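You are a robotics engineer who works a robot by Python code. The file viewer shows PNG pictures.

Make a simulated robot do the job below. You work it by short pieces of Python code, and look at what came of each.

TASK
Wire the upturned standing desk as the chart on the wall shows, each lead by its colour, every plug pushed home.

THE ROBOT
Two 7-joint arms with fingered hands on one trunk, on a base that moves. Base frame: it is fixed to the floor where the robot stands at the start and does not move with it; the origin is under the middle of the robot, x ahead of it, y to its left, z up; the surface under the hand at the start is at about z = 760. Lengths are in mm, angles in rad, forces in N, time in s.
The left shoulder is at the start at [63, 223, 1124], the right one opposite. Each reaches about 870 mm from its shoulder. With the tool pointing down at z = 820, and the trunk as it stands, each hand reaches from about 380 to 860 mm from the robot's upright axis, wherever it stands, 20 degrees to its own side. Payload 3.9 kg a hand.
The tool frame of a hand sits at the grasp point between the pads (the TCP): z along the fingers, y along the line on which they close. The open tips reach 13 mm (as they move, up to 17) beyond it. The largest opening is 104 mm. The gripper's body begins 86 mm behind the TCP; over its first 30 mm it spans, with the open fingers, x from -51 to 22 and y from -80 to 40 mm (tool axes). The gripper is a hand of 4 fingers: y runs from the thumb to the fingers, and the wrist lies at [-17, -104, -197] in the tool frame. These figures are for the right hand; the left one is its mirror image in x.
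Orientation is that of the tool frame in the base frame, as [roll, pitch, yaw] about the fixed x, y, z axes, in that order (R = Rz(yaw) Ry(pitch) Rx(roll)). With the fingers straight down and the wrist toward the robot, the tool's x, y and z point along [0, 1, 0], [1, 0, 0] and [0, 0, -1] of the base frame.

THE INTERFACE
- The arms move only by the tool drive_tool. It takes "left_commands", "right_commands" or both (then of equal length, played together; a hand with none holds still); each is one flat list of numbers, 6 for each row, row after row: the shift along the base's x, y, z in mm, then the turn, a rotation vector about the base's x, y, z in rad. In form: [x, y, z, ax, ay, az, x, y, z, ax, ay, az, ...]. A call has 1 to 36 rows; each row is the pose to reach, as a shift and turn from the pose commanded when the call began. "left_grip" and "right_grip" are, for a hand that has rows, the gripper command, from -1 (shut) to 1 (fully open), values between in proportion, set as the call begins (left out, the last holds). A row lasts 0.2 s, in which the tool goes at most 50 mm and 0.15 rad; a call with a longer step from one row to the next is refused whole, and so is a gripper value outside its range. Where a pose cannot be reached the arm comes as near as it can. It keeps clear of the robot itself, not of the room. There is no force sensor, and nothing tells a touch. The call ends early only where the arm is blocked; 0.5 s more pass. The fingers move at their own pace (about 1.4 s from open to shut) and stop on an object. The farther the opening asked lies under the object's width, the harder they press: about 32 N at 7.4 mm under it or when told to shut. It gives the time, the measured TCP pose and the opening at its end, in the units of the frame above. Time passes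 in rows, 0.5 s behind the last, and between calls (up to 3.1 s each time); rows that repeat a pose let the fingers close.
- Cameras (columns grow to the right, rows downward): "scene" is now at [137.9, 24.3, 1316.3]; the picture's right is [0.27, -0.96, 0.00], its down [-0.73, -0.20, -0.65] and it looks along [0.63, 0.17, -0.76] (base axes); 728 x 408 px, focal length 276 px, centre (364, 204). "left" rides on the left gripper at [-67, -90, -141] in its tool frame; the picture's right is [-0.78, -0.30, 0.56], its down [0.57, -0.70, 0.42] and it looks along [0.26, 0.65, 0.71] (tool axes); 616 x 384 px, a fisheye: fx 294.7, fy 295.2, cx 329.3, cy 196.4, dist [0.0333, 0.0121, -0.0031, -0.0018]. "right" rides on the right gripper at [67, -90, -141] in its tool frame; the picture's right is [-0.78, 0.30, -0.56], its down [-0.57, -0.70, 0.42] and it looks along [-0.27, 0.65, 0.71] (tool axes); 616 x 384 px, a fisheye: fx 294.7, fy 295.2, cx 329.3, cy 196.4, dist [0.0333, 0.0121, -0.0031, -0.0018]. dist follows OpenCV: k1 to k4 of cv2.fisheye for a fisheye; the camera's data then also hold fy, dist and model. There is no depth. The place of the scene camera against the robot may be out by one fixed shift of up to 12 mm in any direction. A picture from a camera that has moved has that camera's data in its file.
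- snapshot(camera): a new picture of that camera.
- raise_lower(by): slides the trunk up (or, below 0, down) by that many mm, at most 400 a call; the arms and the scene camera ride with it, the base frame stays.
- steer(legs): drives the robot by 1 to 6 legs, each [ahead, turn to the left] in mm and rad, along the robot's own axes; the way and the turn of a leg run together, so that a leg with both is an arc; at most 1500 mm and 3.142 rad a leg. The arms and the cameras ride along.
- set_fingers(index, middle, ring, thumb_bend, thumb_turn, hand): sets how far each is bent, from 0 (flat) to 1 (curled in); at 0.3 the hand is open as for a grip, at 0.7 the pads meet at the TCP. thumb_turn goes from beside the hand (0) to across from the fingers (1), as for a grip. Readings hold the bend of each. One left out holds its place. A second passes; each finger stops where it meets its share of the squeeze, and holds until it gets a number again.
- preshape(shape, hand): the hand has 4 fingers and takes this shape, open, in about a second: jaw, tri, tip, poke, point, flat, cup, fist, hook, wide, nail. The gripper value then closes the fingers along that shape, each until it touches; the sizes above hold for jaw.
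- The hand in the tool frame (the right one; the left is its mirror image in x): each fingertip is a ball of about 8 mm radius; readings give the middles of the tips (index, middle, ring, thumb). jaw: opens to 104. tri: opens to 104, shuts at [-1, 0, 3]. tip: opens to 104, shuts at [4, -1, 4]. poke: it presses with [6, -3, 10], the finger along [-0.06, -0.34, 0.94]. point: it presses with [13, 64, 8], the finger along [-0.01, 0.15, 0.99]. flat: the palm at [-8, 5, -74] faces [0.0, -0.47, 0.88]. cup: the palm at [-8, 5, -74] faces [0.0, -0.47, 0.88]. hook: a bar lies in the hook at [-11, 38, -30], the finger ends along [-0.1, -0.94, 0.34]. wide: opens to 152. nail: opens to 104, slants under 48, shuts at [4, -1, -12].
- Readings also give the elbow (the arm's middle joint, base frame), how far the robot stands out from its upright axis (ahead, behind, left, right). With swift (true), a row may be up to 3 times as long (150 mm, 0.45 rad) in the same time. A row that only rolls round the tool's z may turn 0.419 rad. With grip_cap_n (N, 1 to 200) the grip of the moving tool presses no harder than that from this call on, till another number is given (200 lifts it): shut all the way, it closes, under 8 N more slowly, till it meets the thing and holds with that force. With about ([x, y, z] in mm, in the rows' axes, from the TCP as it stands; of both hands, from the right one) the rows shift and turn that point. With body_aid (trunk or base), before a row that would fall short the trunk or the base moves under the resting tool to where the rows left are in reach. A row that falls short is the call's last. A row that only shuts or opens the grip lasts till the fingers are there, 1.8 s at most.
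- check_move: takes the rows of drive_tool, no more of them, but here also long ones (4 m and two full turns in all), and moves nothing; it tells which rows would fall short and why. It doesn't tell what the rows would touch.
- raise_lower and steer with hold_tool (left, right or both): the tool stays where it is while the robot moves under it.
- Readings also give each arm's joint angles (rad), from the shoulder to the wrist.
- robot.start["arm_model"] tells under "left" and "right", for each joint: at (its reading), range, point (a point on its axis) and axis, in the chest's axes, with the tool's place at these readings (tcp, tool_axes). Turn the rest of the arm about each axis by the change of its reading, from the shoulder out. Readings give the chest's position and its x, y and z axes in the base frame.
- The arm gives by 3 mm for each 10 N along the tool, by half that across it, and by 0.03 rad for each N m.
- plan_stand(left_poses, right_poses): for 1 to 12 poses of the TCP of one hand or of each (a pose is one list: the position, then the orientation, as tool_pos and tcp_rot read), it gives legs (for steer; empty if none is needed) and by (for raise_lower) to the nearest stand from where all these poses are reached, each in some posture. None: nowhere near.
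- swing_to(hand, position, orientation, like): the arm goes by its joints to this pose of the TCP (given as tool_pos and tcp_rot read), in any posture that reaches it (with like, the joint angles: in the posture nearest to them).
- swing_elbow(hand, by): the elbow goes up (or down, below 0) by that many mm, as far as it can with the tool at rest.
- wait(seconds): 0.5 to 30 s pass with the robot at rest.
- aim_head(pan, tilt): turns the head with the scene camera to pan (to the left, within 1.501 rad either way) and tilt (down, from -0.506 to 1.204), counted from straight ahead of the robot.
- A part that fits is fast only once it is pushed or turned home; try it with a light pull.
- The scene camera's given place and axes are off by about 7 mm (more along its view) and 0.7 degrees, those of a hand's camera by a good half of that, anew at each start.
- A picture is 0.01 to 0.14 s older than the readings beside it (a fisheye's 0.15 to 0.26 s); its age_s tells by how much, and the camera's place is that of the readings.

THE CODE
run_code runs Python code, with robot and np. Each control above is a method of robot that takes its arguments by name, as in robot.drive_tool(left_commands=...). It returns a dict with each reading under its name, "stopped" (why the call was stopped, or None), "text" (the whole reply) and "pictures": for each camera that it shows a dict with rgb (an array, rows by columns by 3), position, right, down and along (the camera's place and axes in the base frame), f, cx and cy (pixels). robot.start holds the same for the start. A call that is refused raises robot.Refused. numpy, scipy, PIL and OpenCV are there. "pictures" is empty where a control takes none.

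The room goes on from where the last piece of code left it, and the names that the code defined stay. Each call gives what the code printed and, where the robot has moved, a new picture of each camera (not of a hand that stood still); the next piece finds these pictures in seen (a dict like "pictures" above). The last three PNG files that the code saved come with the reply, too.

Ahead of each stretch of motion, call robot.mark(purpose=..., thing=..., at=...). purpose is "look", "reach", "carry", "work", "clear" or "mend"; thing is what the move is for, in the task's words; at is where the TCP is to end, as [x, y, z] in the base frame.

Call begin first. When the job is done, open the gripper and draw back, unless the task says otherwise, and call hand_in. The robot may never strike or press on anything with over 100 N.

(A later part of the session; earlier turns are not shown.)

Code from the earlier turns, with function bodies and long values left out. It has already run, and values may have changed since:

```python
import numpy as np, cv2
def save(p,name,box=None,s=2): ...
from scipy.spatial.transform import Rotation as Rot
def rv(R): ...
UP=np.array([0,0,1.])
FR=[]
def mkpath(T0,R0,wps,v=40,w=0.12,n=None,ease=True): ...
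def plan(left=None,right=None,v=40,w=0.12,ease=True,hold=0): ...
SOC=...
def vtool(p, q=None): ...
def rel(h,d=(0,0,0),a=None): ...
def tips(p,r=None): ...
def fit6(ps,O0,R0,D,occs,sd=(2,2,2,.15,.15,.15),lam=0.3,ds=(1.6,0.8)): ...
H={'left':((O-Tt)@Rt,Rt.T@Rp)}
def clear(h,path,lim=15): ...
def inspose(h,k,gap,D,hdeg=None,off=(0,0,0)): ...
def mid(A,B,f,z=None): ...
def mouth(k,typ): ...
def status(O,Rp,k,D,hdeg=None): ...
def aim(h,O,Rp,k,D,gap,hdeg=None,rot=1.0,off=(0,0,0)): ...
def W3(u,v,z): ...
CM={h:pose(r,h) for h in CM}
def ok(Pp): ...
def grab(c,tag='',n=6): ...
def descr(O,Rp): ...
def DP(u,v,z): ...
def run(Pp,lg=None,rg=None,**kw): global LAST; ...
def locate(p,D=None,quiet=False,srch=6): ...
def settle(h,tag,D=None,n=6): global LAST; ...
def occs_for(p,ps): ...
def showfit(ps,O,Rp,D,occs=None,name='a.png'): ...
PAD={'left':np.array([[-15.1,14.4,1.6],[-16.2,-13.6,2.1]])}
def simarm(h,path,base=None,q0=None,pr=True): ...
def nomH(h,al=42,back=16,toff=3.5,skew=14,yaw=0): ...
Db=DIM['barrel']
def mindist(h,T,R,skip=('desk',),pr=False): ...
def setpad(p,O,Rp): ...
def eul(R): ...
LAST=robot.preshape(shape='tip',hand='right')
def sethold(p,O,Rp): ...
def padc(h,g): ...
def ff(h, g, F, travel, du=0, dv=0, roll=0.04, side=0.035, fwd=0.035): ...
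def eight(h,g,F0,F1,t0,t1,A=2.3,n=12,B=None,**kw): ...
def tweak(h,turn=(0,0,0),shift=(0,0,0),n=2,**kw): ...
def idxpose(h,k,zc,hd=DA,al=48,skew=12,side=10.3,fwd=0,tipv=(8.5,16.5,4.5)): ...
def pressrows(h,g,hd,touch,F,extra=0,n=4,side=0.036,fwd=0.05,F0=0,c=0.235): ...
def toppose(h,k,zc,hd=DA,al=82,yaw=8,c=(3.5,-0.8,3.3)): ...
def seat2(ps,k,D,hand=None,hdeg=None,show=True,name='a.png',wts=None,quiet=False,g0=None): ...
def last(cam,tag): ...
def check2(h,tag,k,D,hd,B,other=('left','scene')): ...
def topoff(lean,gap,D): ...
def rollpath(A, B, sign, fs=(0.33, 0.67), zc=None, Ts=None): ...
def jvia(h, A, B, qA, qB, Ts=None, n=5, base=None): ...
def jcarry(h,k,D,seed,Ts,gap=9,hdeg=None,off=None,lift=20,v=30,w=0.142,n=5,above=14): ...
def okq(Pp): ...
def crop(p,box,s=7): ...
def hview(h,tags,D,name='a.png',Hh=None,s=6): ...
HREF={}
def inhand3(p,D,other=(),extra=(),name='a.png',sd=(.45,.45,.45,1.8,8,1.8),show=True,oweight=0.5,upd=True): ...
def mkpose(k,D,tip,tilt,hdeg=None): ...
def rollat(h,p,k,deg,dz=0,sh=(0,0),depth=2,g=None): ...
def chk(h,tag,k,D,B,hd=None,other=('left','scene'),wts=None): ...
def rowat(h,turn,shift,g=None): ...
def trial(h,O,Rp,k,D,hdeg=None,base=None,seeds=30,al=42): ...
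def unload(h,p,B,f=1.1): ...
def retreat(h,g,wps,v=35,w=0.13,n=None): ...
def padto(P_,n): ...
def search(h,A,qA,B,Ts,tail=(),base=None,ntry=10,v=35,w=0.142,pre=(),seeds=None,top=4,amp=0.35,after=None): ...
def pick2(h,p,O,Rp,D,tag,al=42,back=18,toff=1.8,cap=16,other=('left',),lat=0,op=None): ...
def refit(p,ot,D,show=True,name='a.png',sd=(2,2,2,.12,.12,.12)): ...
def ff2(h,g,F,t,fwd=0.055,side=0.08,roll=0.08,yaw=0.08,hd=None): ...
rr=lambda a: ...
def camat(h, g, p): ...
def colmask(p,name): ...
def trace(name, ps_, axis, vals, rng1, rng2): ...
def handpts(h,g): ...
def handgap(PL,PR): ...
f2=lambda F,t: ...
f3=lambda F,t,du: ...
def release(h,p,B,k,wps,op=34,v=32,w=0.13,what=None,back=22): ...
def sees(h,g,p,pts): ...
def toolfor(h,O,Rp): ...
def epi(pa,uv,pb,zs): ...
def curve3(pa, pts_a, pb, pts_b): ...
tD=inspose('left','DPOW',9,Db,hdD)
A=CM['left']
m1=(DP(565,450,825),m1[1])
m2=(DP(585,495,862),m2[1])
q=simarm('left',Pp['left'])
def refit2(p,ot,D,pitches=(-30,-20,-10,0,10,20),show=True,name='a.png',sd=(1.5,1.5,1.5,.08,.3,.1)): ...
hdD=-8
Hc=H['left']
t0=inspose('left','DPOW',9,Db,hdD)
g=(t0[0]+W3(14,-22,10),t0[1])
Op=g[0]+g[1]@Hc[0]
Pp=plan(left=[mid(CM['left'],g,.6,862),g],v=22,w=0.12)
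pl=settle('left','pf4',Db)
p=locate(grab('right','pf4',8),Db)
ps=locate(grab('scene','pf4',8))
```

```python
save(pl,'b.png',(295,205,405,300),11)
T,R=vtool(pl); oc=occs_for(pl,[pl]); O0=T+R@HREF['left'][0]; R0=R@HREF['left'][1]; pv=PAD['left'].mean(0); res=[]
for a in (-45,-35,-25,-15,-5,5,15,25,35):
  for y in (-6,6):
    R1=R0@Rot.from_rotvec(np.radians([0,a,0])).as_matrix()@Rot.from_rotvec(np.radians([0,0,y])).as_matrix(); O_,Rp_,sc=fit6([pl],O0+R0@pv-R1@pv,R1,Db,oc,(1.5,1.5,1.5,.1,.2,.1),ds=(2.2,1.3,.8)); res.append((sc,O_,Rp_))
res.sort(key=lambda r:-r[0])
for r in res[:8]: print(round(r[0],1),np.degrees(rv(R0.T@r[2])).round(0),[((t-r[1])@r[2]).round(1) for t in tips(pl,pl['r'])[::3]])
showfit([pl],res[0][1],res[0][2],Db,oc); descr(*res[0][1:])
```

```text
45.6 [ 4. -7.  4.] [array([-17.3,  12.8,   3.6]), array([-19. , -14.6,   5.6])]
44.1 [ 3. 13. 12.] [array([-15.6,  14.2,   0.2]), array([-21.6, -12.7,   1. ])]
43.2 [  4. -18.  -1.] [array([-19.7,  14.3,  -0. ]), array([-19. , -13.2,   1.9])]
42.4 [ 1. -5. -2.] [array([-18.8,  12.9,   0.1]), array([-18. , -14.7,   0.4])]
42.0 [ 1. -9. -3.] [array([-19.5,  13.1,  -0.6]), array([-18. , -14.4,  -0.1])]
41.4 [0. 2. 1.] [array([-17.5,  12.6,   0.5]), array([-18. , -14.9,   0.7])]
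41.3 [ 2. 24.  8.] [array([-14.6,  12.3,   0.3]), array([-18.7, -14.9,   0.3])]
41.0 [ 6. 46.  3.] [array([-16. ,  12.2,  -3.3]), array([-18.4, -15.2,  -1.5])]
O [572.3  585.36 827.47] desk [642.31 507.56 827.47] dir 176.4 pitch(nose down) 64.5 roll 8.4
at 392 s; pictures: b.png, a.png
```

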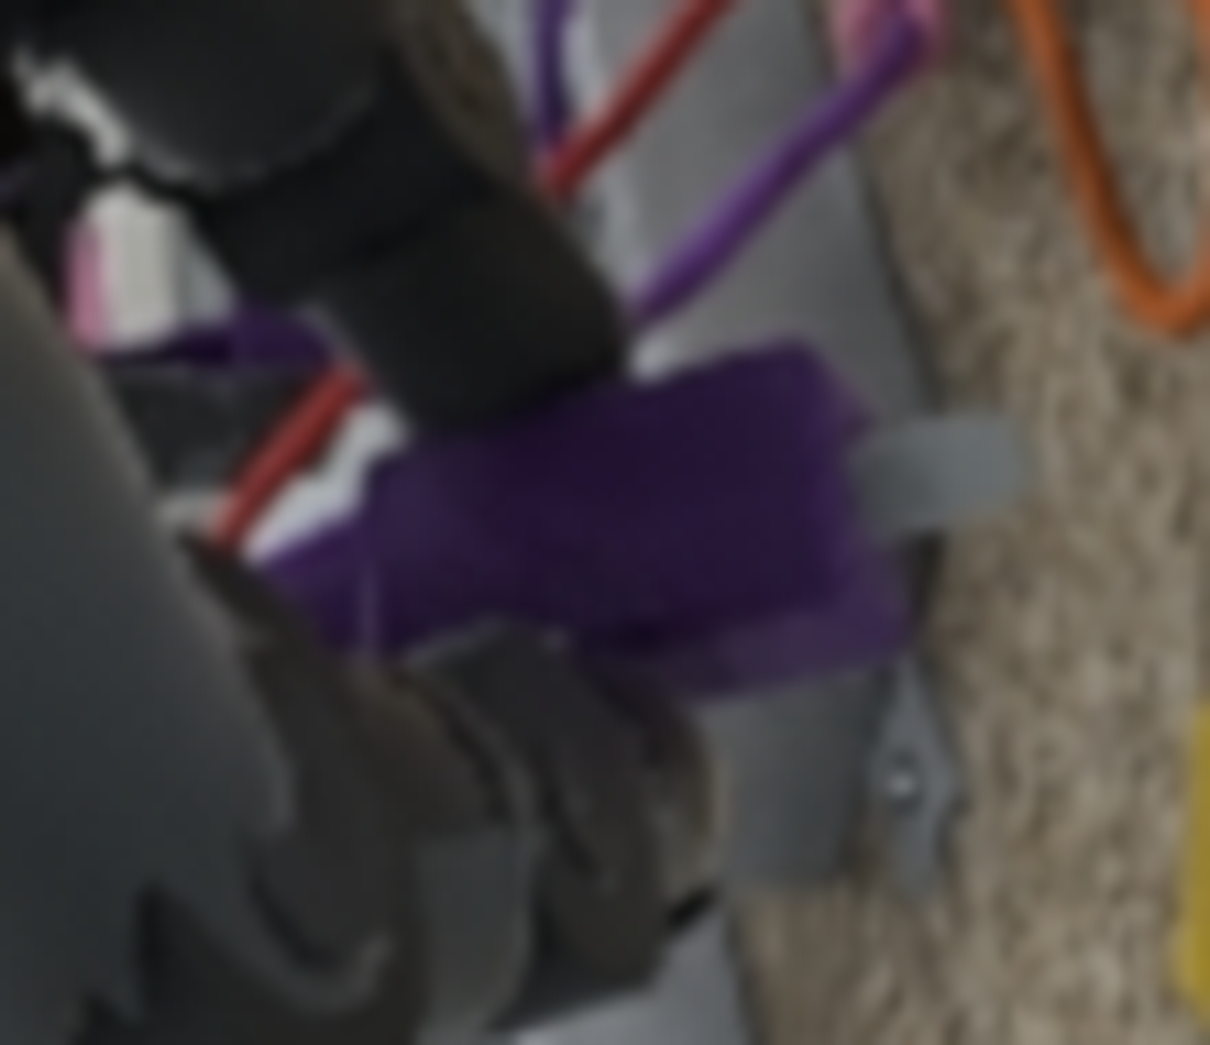

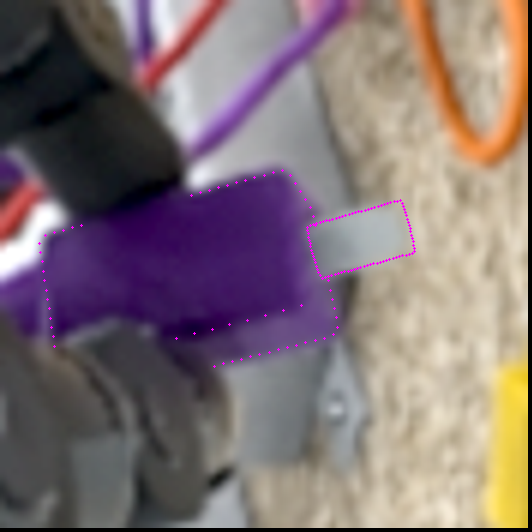

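```python
print(LAST['text'])
for x in FR[-60:]:
    if x['cam'] in('left','right') and x.get('r') is not None:
        r=x['r']; h=x['cam']; print(x['tag'],h,r[h+'_opening'],np.array(r[h+'_fingertips'])[::3].round(1).tolist(),[r[k] for k in r if k.startswith(h) and ('bend' in k or 'fingers' in k)])
```

```text
time: 391.7
left_tool_pos: [577.1, 586.7, 849.6]
left_tcp_rot: [2.833, -0.83, 0.233]
left_opening: 12.9
left_shape: tip
left_bend: [0.68, 1.0, 1.0, 0.64, 1.0]
left_fingertips: [[-8.2, 10.4, 3.9], [10.9, -2.3, -56.9], [30.2, -5.4, -64.8], [-0.6, -16.1, 3.1]]
left_joint angles: [0.325, 0.888, -0.281, 1.826, 1.899, -1.049, -1.937]
left_elbow: [92.9, 656.1, 952.4]
right_tool_pos: [787.2, 411.7, 834.1]
right_tcp_rot: [2.632, 0.744, 2.27]
right_opening: 1.4
right_shape: tip
right_bend: [0.64, 1.0, 1.0, 0.7, 1.0]
right_fingertips: [[8.3, 12.5, 5.7], [-10.9, -3.3, -57.4], [-29.4, -3.8, -64.9], [-4.7, -11.4, 3.6]]
right_joint angles: [0.953, 0.766, -1.417, 1.646, -0.26, -1.129, 1.056]
right_elbow: [577.8, 8.8, 1012.7]
left joints allow a turn about the tool's z of: [4.363, -2.094]
trunk travel left (down, up): [-573.0, 367.0]
robot x, y, heading: [131.5, 189.2, 0.48]
stands out: [707.0, 242.0, 515.0, 436.0]
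chest position: [133.8, 186.4, 1120.3]
chest axes: [[0.8873, 0.4613, -0.0001], [-0.4613, 0.8873, 0.0], [0.0001, 0.0001, 1.0]]
head pan, tilt: [-0.052, 0.901]
k2 right 25.8 [[9.3, 20.4, 3.5], [0.4, -23.4, 2.5]] [[0.6, 0.93, 0.95, 0.6, 1.0]]
k2 right 25.8 [[9.3, 20.4, 3.5], [0.4, -23.4, 2.5]] [[0.6, 0.93, 0.95, 0.6, 1.0]]
k2 left 30.6 [[-8.5, 21.6, 5.0], [-0.1, -24.8, 3.1]] [[0.58, 0.93, 0.95, 0.57, 1.0]]
k3 left 30.6 [[-8.5, 21.6, 5.0], [-0.1, -24.8, 3.1]] [[0.58, 0.93, 0.95, 0.57, 1.0]]
k3 right 0.0 [[7.1, 3.9, 4.9], [0.1, -6.3, 2.8]] [[0.7, 1.0, 1.0, 0.7, 1.0]]
rm1 right 27.9 [[8.7, 21.1, 4.6], [-0.2, -22.2, 2.7]] [[0.6, 0.93, 0.95, 0.59, 1.0]]
rm2 right 27.9 [[8.7, 21.1, 4.6], [-0.2, -22.2, 2.7]] [[0.6, 0.93, 0.95, 0.59, 1.0]]
rm3 right 17.0 [[8.6, 15.4, 4.6], [0.9, -15.4, 2.6]] [[0.65, 1.0, 1.0, 0.64, 1.0]]
rm4 right 16.4 [[7.8, 14.1, 3.7], [0.7, -16.1, 3.5]] [[0.65, 1.0, 1.0, 0.64, 1.0]]
rm4 right 16.4 [[7.8, 14.1, 3.7], [0.7, -16.1, 3.5]] [[0.65, 1.0, 1.0, 0.64, 1.0]]
rm4 left 30.6 [[-8.5, 21.6, 5.0], [-0.1, -24.8, 3.1]] [[0.58, 0.93, 0.95, 0.57, 1.0]]
rm5 right 15.8 [[8.2, 16.4, 3.5], [1.9, -16.0, 3.0]] [[0.64, 1.0, 1.0, 0.64, 1.0]]
rm5 left 30.6 [[-8.5, 21.6, 5.0], [-0.1, -24.8, 3.1]] [[0.58, 0.93, 0.95, 0.57, 1.0]]
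rm6 right 15.8 [[8.2, 16.4, 3.5], [1.9, -16.0, 3.0]] [[0.64, 1.0, 1.0, 0.64, 1.0]]
rm6 right 15.8 [[8.2, 16.4, 3.5], [1.9, -16.0, 3.0]] [[0.64, 1.0, 1.0, 0.64, 1.0]]
rm7 right 17.1 [[8.2, 16.4, 3.5], [0.2, -15.0, 2.6]] [[0.65, 1.0, 1.0, 0.64, 1.0]]
rm8 right 17.0 [[8.2, 16.4, 3.5], [0.2, -15.0, 2.6]] [[0.65, 1.0, 1.0, 0.64, 1.0]]
rm9 right 17.1 [[7.1, 14.3, 4.2], [1.2, -14.6, 2.2]] [[0.65, 1.0, 1.0, 0.64, 1.0]]
rm9 left 30.6 [[-8.5, 21.6, 5.0], [-0.1, -24.8, 3.1]] [[0.58, 0.93, 0.95, 0.57, 1.0]]
rm10 right 16.7 [[7.1, 14.3, 4.2], [1.2, -14.6, 2.2]] [[0.65, 1.0, 1.0, 0.64, 1.0]]
rm11 right 16.6 [[7.7, 14.6, 3.4], [3.1, -16.4, 2.4]] [[0.66, 1.0, 1.0, 0.64, 1.0]]
rm12 right 17.1 [[7.7, 14.6, 3.4], [3.1, -16.4, 2.4]] [[0.66, 1.0, 1.0, 0.64, 1.0]]
rm13 right 17.0 [[7.7, 14.6, 3.4], [1.6, -15.9, 3.4]] [[0.66, 1.0, 1.0, 0.64, 1.0]]
rm14 right 16.8 [[8.0, 13.7, 4.2], [2.2, -15.7, 3.2]] [[0.66, 1.0, 1.0, 0.64, 1.0]]
rm15 right 16.7 [[8.0, 13.7, 4.2], [2.2, -15.7, 3.2]] [[0.66, 1.0, 1.0, 0.64, 1.0]]
rm16 left 30.6 [[-8.5, 21.6, 5.0], [-0.1, -24.8, 3.1]] [[0.58, 0.93, 0.95, 0.57, 1.0]]
rm16 right 35.8 [[9.3, 25.1, 4.3], [0.4, -25.8, 3.4]] [[0.57, 0.93, 0.95, 0.56, 1.0]]
n0 left 30.6 [[-8.5, 21.6, 5.0], [-0.1, -24.8, 3.1]] [[0.58, 0.93, 0.95, 0.57, 1.0]]
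n0 right 35.8 [[9.3, 25.1, 4.3], [0.4, -25.8, 3.4]] [[0.57, 0.93, 0.95, 0.56, 1.0]]
pu1 right 28.7 [[8.6, 21.6, 5.1], [0.1, -25.2, 3.2]] [[0.58, 0.93, 0.95, 0.59, 1.0]]
pu1 left 30.6 [[-8.5, 21.6, 5.0], [-0.1, -24.8, 3.1]] [[0.58, 0.93, 0.95, 0.57, 1.0]]
pu2 right 3.5 [[8.5, 12.9, 5.0], [-2.4, -10.7, 2.4]] [[0.65, 1.0, 1.0, 0.7, 1.0]]
pu2 left 30.6 [[-8.5, 21.6, 5.0], [-0.1, -24.8, 3.1]] [[0.58, 0.93, 0.95, 0.57, 1.0]]
pu3 right 3.0 [[8.1, 14.6, 5.1], [-5.2, -9.7, 2.4]] [[0.64, 1.0, 1.0, 0.7, 1.0]]
pu3 left 30.6 [[-8.5, 21.6, 5.0], [-0.1, -24.8, 3.1]] [[0.58, 0.93, 0.95, 0.57, 1.0]]
pu4 right 1.6 [[8.1, 14.6, 5.1], [-3.0, -11.0, 3.7]] [[0.64, 1.0, 1.0, 0.7, 1.0]]
pu4 left 30.6 [[-8.5, 21.6, 5.0], [-0.1, -24.8, 3.1]] [[0.58, 0.93, 0.95, 0.57, 1.0]]
pu5 right 2.5 [[8.1, 14.6, 5.1], [-4.9, -10.9, 3.6]] [[0.64, 1.0, 1.0, 0.7, 1.0]]
pu5 right 2.5 [[8.1, 14.6, 5.1], [-5.3, -10.0, 2.7]] [[0.64, 1.0, 1.0, 0.7, 1.0]]
pu5 left 30.6 [[-8.5, 21.6, 5.0], [-0.1, -24.8, 3.1]] [[0.58, 0.93, 0.95, 0.57, 1.0]]
pf1 left 30.6 [[-8.5, 21.6, 5.0], [-0.1, -24.8, 3.1]] [[0.58, 0.93, 0.95, 0.57, 1.0]]
pf2 left 12.5 [[-8.1, 9.2, 3.5], [0.3, -17.0, 3.3]] [[0.7, 0.97, 0.99, 0.63, 1.0]]
pf3 left 12.6 [[-8.2, 10.4, 3.9], [-0.5, -15.8, 1.6]] [[0.68, 1.0, 1.0, 0.64, 1.0]]
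pf3 right 2.5 [[8.1, 14.6, 5.1], [-5.3, -10.0, 2.7]] [[0.64, 1.0, 1.0, 0.7, 1.0]]
pf4 left 12.9 [[-8.2, 10.4, 3.9], [-0.6, -16.1, 3.1]] [[0.68, 1.0, 1.0, 0.64, 1.0]]
pf4 right 1.4 [[8.3, 12.5, 5.7], [-4.7, -11.4, 3.6]] [[0.64, 1.0, 1.0, 0.7, 1.0]]
at 392 s; pictures: none, as the robot has not moved
```

```python
O,Rp=inhand3(p,Db,[],extra=mouth('LIGHT','barrel'),show=False); status(O,Rp,'LIGHT',Db,-12)
g=inspose('right','LIGHT',28,Db,42,off=W3(-6,6,0)); print(mindist('right',*g))
Pp=plan(right=[mid(CM['right'],g,.4,CM['right'][0][2]+18),g],v=15,w=0.13); simarm('right',Pp['right']); clear('right',Pp['right']); print(handgap([CM['left']]*len(Pp['right']),Pp['right'])); assert ok(Pp)
robot.mark(purpose='carry',thing='purple plug to SUPPLY LIGHT, its cord swung clear',at=[float(x) for x in g[0]])
run(Pp)
p=settle('right','pu6',Db); pl=locate(grab('left','pu6',8),Db); ps=locate(grab('scene','pu6',8))
save(p,'b.png',s=2.5); save(pl,'a.png',(280,160,410,300),8); save(ps,'c.png',(290,100,450,220),9)
```

```text
starts [(55.2, -4.9), (55.1, -3.0), (55.2, -3.0)] pivot shift [ 0.06  0.6  -0.14] turn [-1.63 -4.88 -1.67]
tip - socket (u,v,z) [-1.23 -4.56  4.8 ] tilt about (u,v,z) deg [0.96 5.18 0.04]
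(7.5, 'thIP', 'plug DESK')
right fail [] margin 0.80 worst (82, 'fore', 'CONTROL', 8) end q [ 0.45  0.69 -0.55  1.41 -1.1   0.46  1.03] elbow [507. -53. 927.]
clear right [(7.5, ('thIP', 'plug DESK'), 8)]
148
right pos [781.3 413.  856.2] err [ 0.43 -1.18 -0.78] rot err mrad [ 1. -0. -0.] open 3.9 idx [ 8.3 12.5  5.7] thumb [ -4.4 -10.1   3.1] elbow [513.0, -57.0, 931.9] q [0.468, 0.728, -0.599, 1.412, -1.016, 0.424, 0.986] chest z 1120.4
locate right 25 med px 0.12 {'AUX': [0.0, -0.0], 'LIGHT': [0.1, -0.1]} dev [ 0.9 -1.3 -1.7 -1.   1.8 -2.3] sd [0.21 0.13 0.18]
vis-cmd (u,v,z) [-1.88 -1.33 -0.4 ] rot mrad [ 1.1  0.3 -1.9]
locate left 72 med px 0.21 {'DPOW': [-0.1, 0.2], 'DLAMP': [-0.0, 0.0]} dev [-0.1 -1.6  0.7  0.9 -0.3  1.3] sd [0.1  0.09 0.11]
locate scene 444 med px 0.06 0 dev [ 1.1 -1.9 -0.4  0.5 -0.3  1.1] sd [0.27 0.25 0.16]
at 394 s; pictures: scene, right, b.png, a.png, c.png
```

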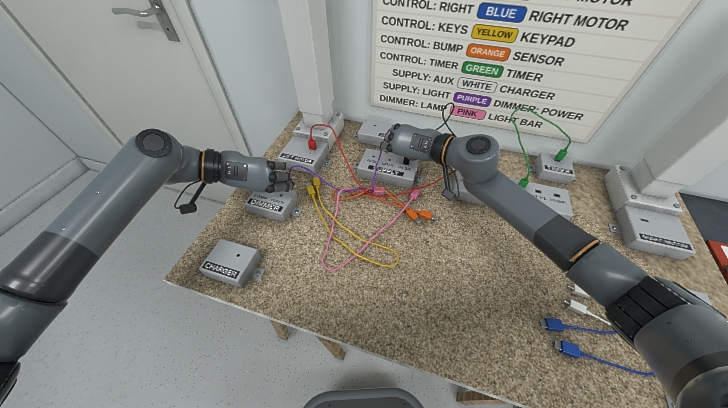

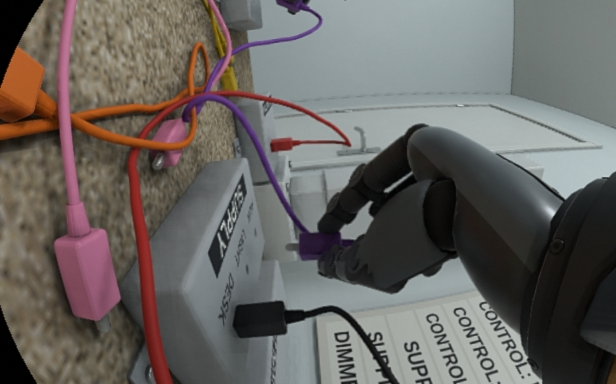

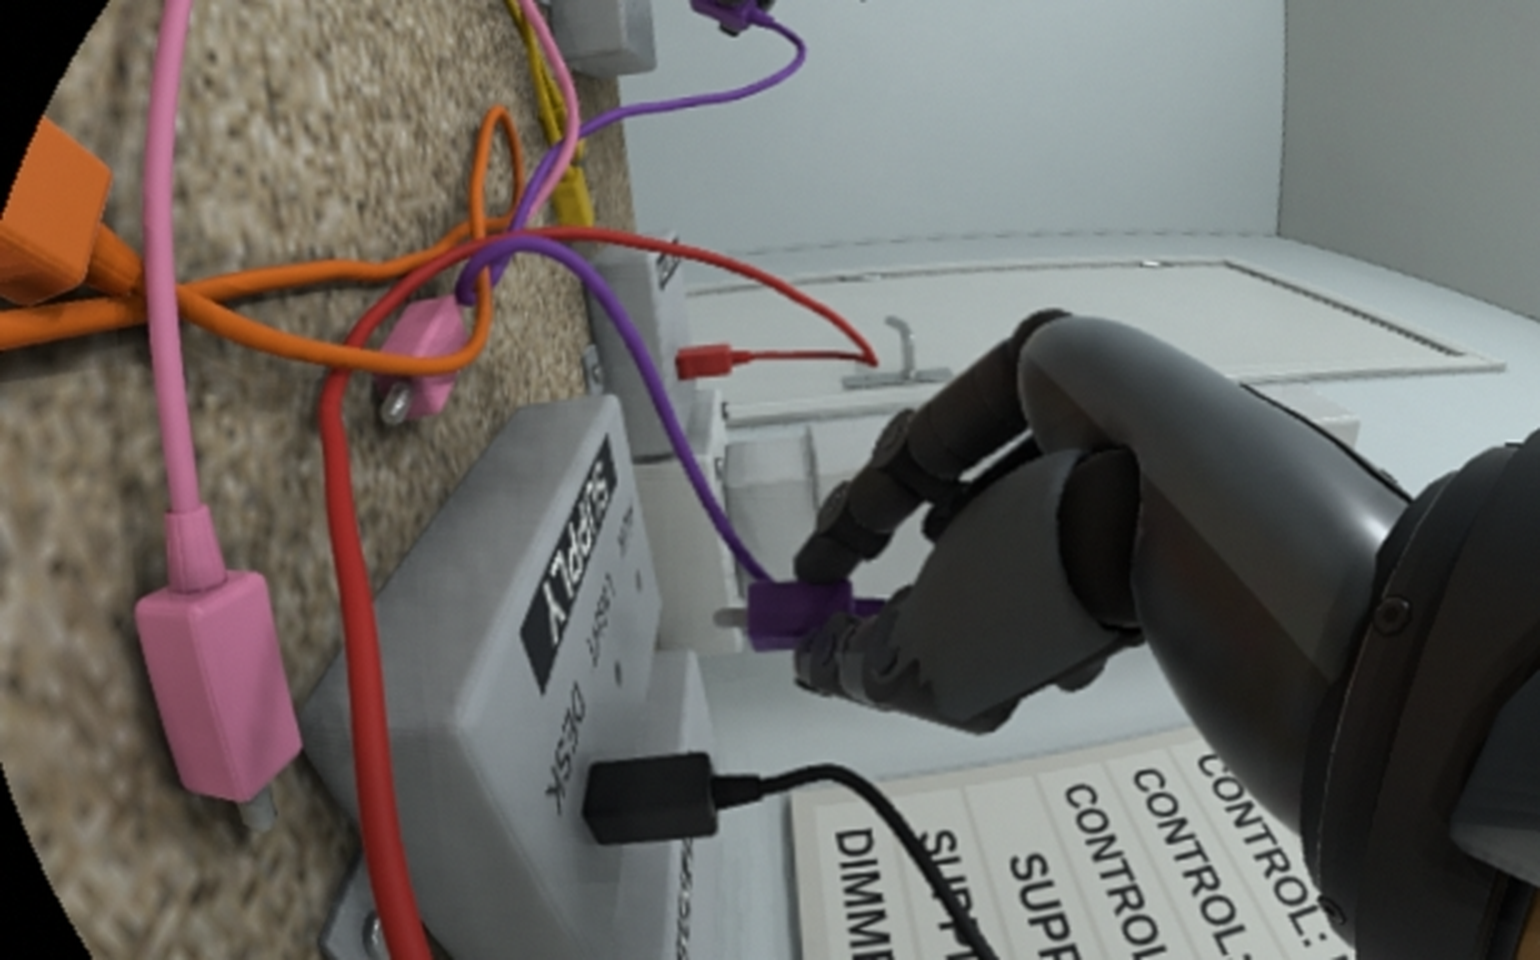

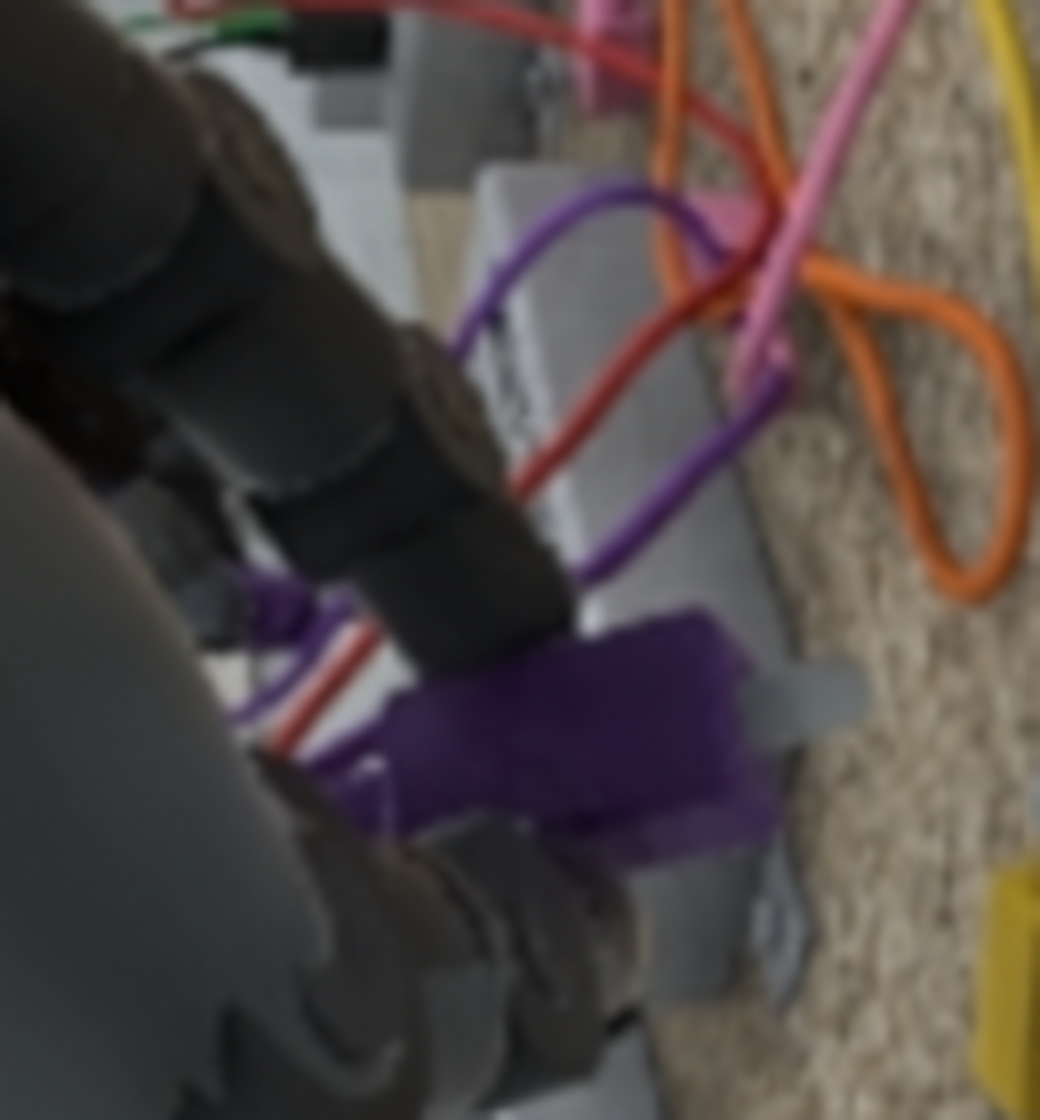

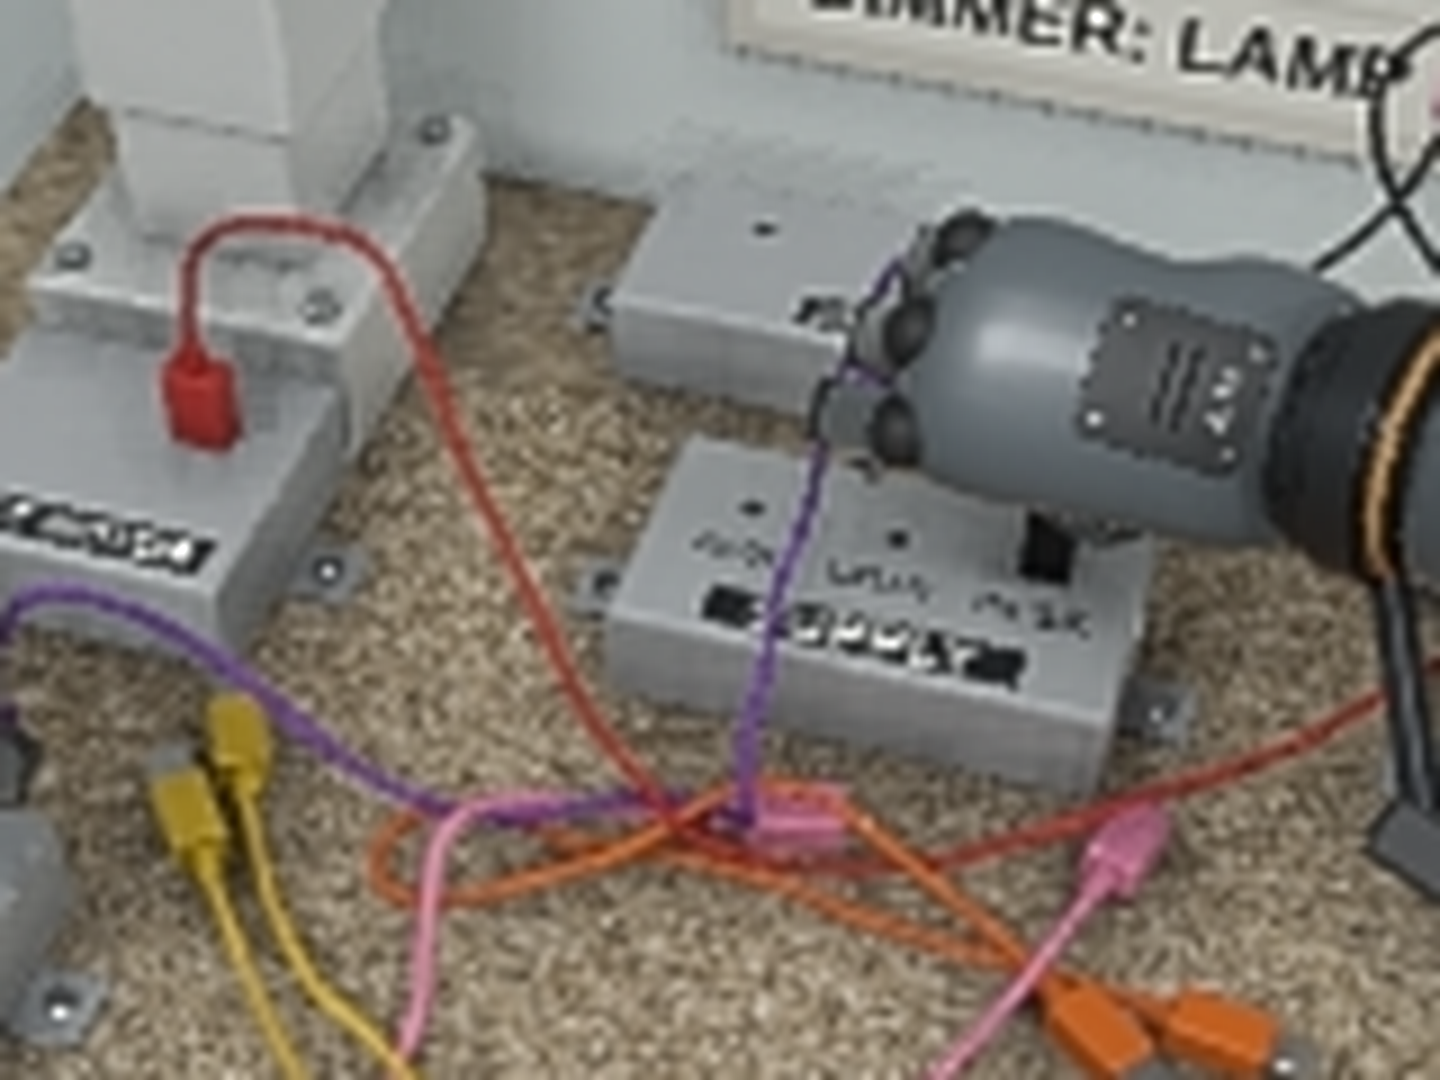

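```python
H['left']=((res[0][1]-T)@R,R.T@res[0][2]) if False else H['left']
hdD=28; Hc=H['left']; H['left']=nomH('left',38); t0=inspose('left','DPOW',9,Db,hdD); H['left']=Hc
g=(t0[0]+W3(14,-2,7),t0[1]); print(mindist('left',*g),sees('left',g,pl,[SOC['LIGHT']+UP*20]))
Pp=plan(left=[g],v=15,w=0.13); simarm('left',Pp['left']); clear('left',Pp['left']); assert ok(Pp)
robot.mark(purpose='carry',thing='purple plug to DIMMER POWER',at=[float(x) for x in g[0]])
run(Pp,lg=-1,grip_cap_n=24)
pl=settle('left','pf5',Db); p=locate(grab('right','pf5',8),Db); ps=locate(grab('scene','pf5',8))
save(pl,'b.png',s=2.5); save(p,'c.png',(220,0,380,100),9)
O,Rp=inhand3(p,Db,[pl],extra=mouth('LIGHT','barrel')); status(O,Rp,'LIGHT',Db,42)
```

```text
(37.0, 'thIP', 'DIMMER') [([329.0, 112.0], 435)]
left fail [] margin 0.36 worst (91, 'fore', 'CHG', 6) end q [ 0.05  0.83 -0.38  2.15  0.82 -0.55 -0.98] elbow [ 35. 618. 919.]
clear left []
left pos [575.7 604.1 846.1] err [-0.05 -0.39  0.64] rot err mrad [-5.  3. -1.] open 10.6 idx [-8.2 10.4  3.9] thumb [  0.2 -15.1   2.1] elbow [34.3, 616.8, 912.2] q [0.047, 0.808, -0.363, 2.154, 0.836, -0.579, -1.005] chest z 1120.5
locate left 73 med px 0.23 {'DPOW': [-0.2, -0.2], 'DLAMP': [-0.0, 0.1]} dev [ 0.7 -1.4  0.5 -1.1 -1.2  0.2] sd [0.08 0.1  0.1 ]
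vis-cmd (u,v,z) [-1.64 -0.92  2.59] rot mrad [-3.7  3.8 -2.4]
locate right 28 med px 0.16 {'AUX': [0.0, -0.1], 'LIGHT': [0.0, -0.2]} dev [ 1.  -1.1 -0.8 -0.8  0.8 -3.1] sd [0.18 0.12 0.17]
locate scene 435 med px 0.06 0 dev [ 1.  -1.8 -0.4  0.4 -0.4  1.1] sd [0.27 0.27 0.17]
starts [(83.7, 1.5), (83.7, 1.3), (83.7, 1.3)] pivot shift [-0.76 -0.19  0.45] turn [-1.83  1.35 -1.42]
tip - socket (u,v,z) [-6.13  7.   29.55] tilt about (u,v,z) deg [ 3.3  -5.34  0.12]
at 408 s; pictures: scene, left, b.png, c.png, a.png
```

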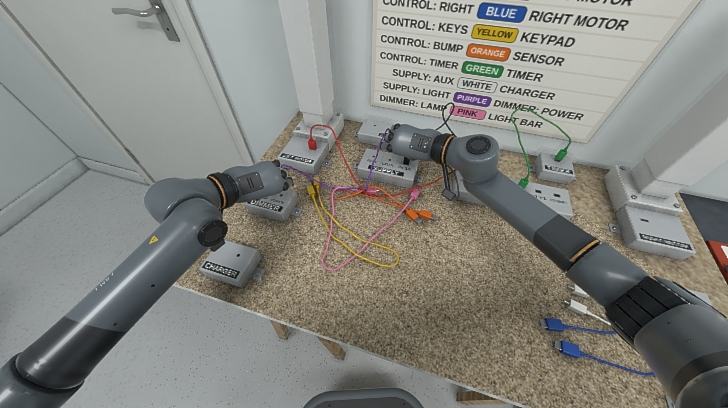

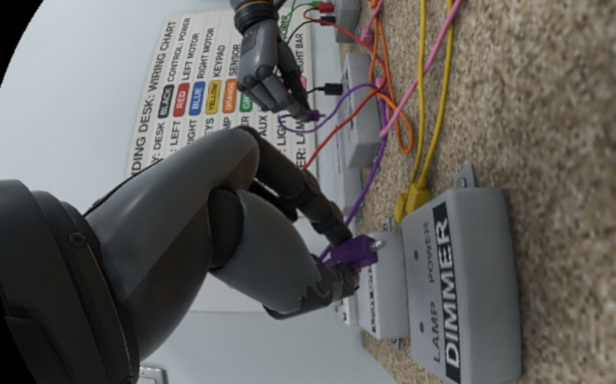

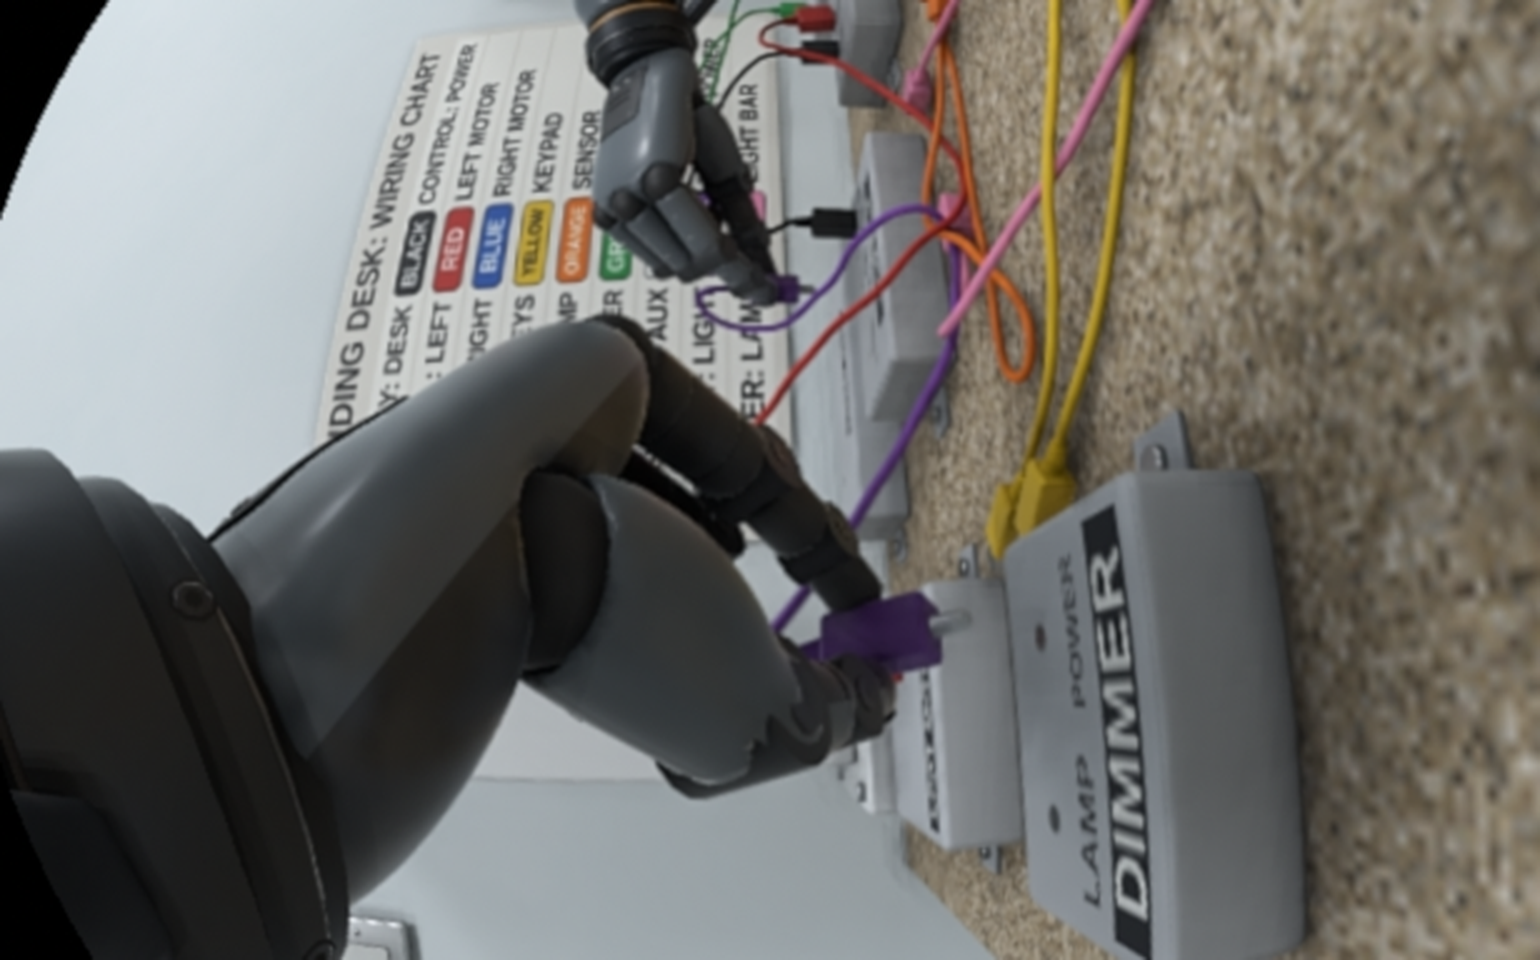

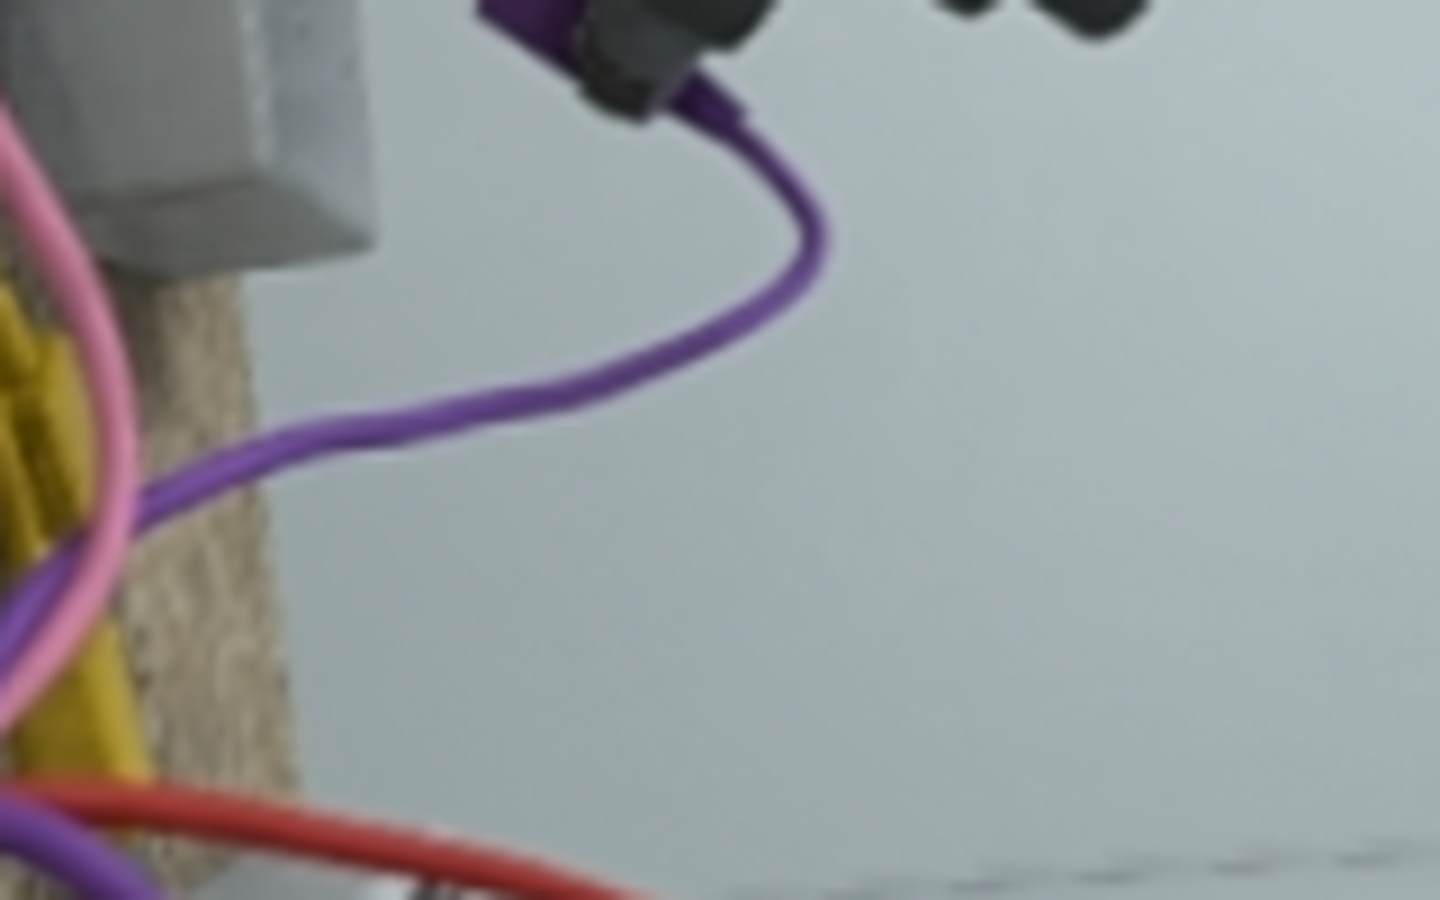

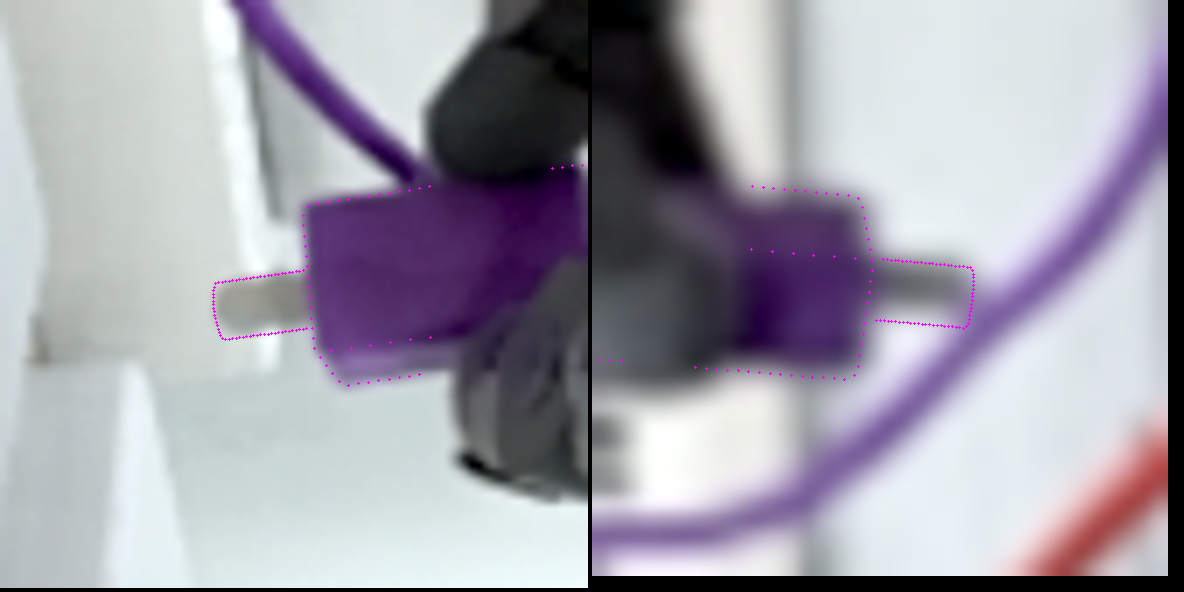

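```python
for hd in (10,15,20,25): print(hd,mindist('right',*inspose('right','LIGHT',-9.7,Db,hd),skip=('desk','SUPPLY')))
hdL=16
g=aim('right',O,Rp,'LIGHT',Db,3.5,hdL); g1=aim('right',O,Rp,'LIGHT',Db,13,hdL+8)
Pp=plan(right=[g1,g],v=9,w=0.11); clear('right',Pp['right']); assert ok(Pp)
robot.mark(purpose='carry',thing='purple plug to SUPPLY LIGHT',at=[float(x) for x in g[0]])
run(Pp)
p=settle('right','pu7',Db); pl=locate(grab('left','pu7',8),Db)
O,Rp=inhand3(p,Db,[pl],extra=mouth('LIGHT','barrel')); status(O,Rp,'LIGHT',Db,hdL); save(pl,'b.png',(270,60,400,160),9); save(p,'c.png',(190,180,370,350),6)
```

```text
10 (15.1, 'thIP', 'plug DESK')
15 (12.0, 'thIP', 'plug DESK')
20 (8.9, 'thIP', 'plug DESK')
25 (5.8, 'thIP', 'plug DESK')
clear right [(4.1, ('thIP', 'plug DESK'), 2)]
right pos [788.  411.1 832.1] err [0.05 0.15 0.54] rot err mrad [ 2. -0.  0.] open 3.9 idx [ 8.9 12.5  4.7] thumb [-3.8 -9.6  3.5] elbow [583.5, -43.7, 1070.1] q [1.07, 1.025, -1.587, 1.618, -0.656, -0.483, 1.457] chest z 1120.2
locate right 14 med px 0.15 {} dev [-0.1 -1.6 -1.7 -0.7 -0.6  0.2] sd [0.17 0.14 0.28]
vis-cmd (u,v,z) [-2.12 -0.81 -0.35] rot mrad [ 0.3 -0.5 -2.3]
locate left 63 med px 0.19 {'DPOW': [-0.2, -0.0], 'DLAMP': [-0.1, 0.0]} dev [ 0.8 -1.3  0.4 -0.7 -1.4  0. ] sd [0.09 0.1  0.11]
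starts [(79.7, -5.0), (79.7, -5.0), (67.9, 7.6)] pivot shift [-0.7 -0.7  0.2] turn [-1.18 -5.03 -2.65]
tip - socket (u,v,z) [-3.19 -0.05  2.41] tilt about (u,v,z) deg [ 0.35  6.49 -0.71]
at 414 s; pictures: scene, right, a.png, b.png, c.png
```

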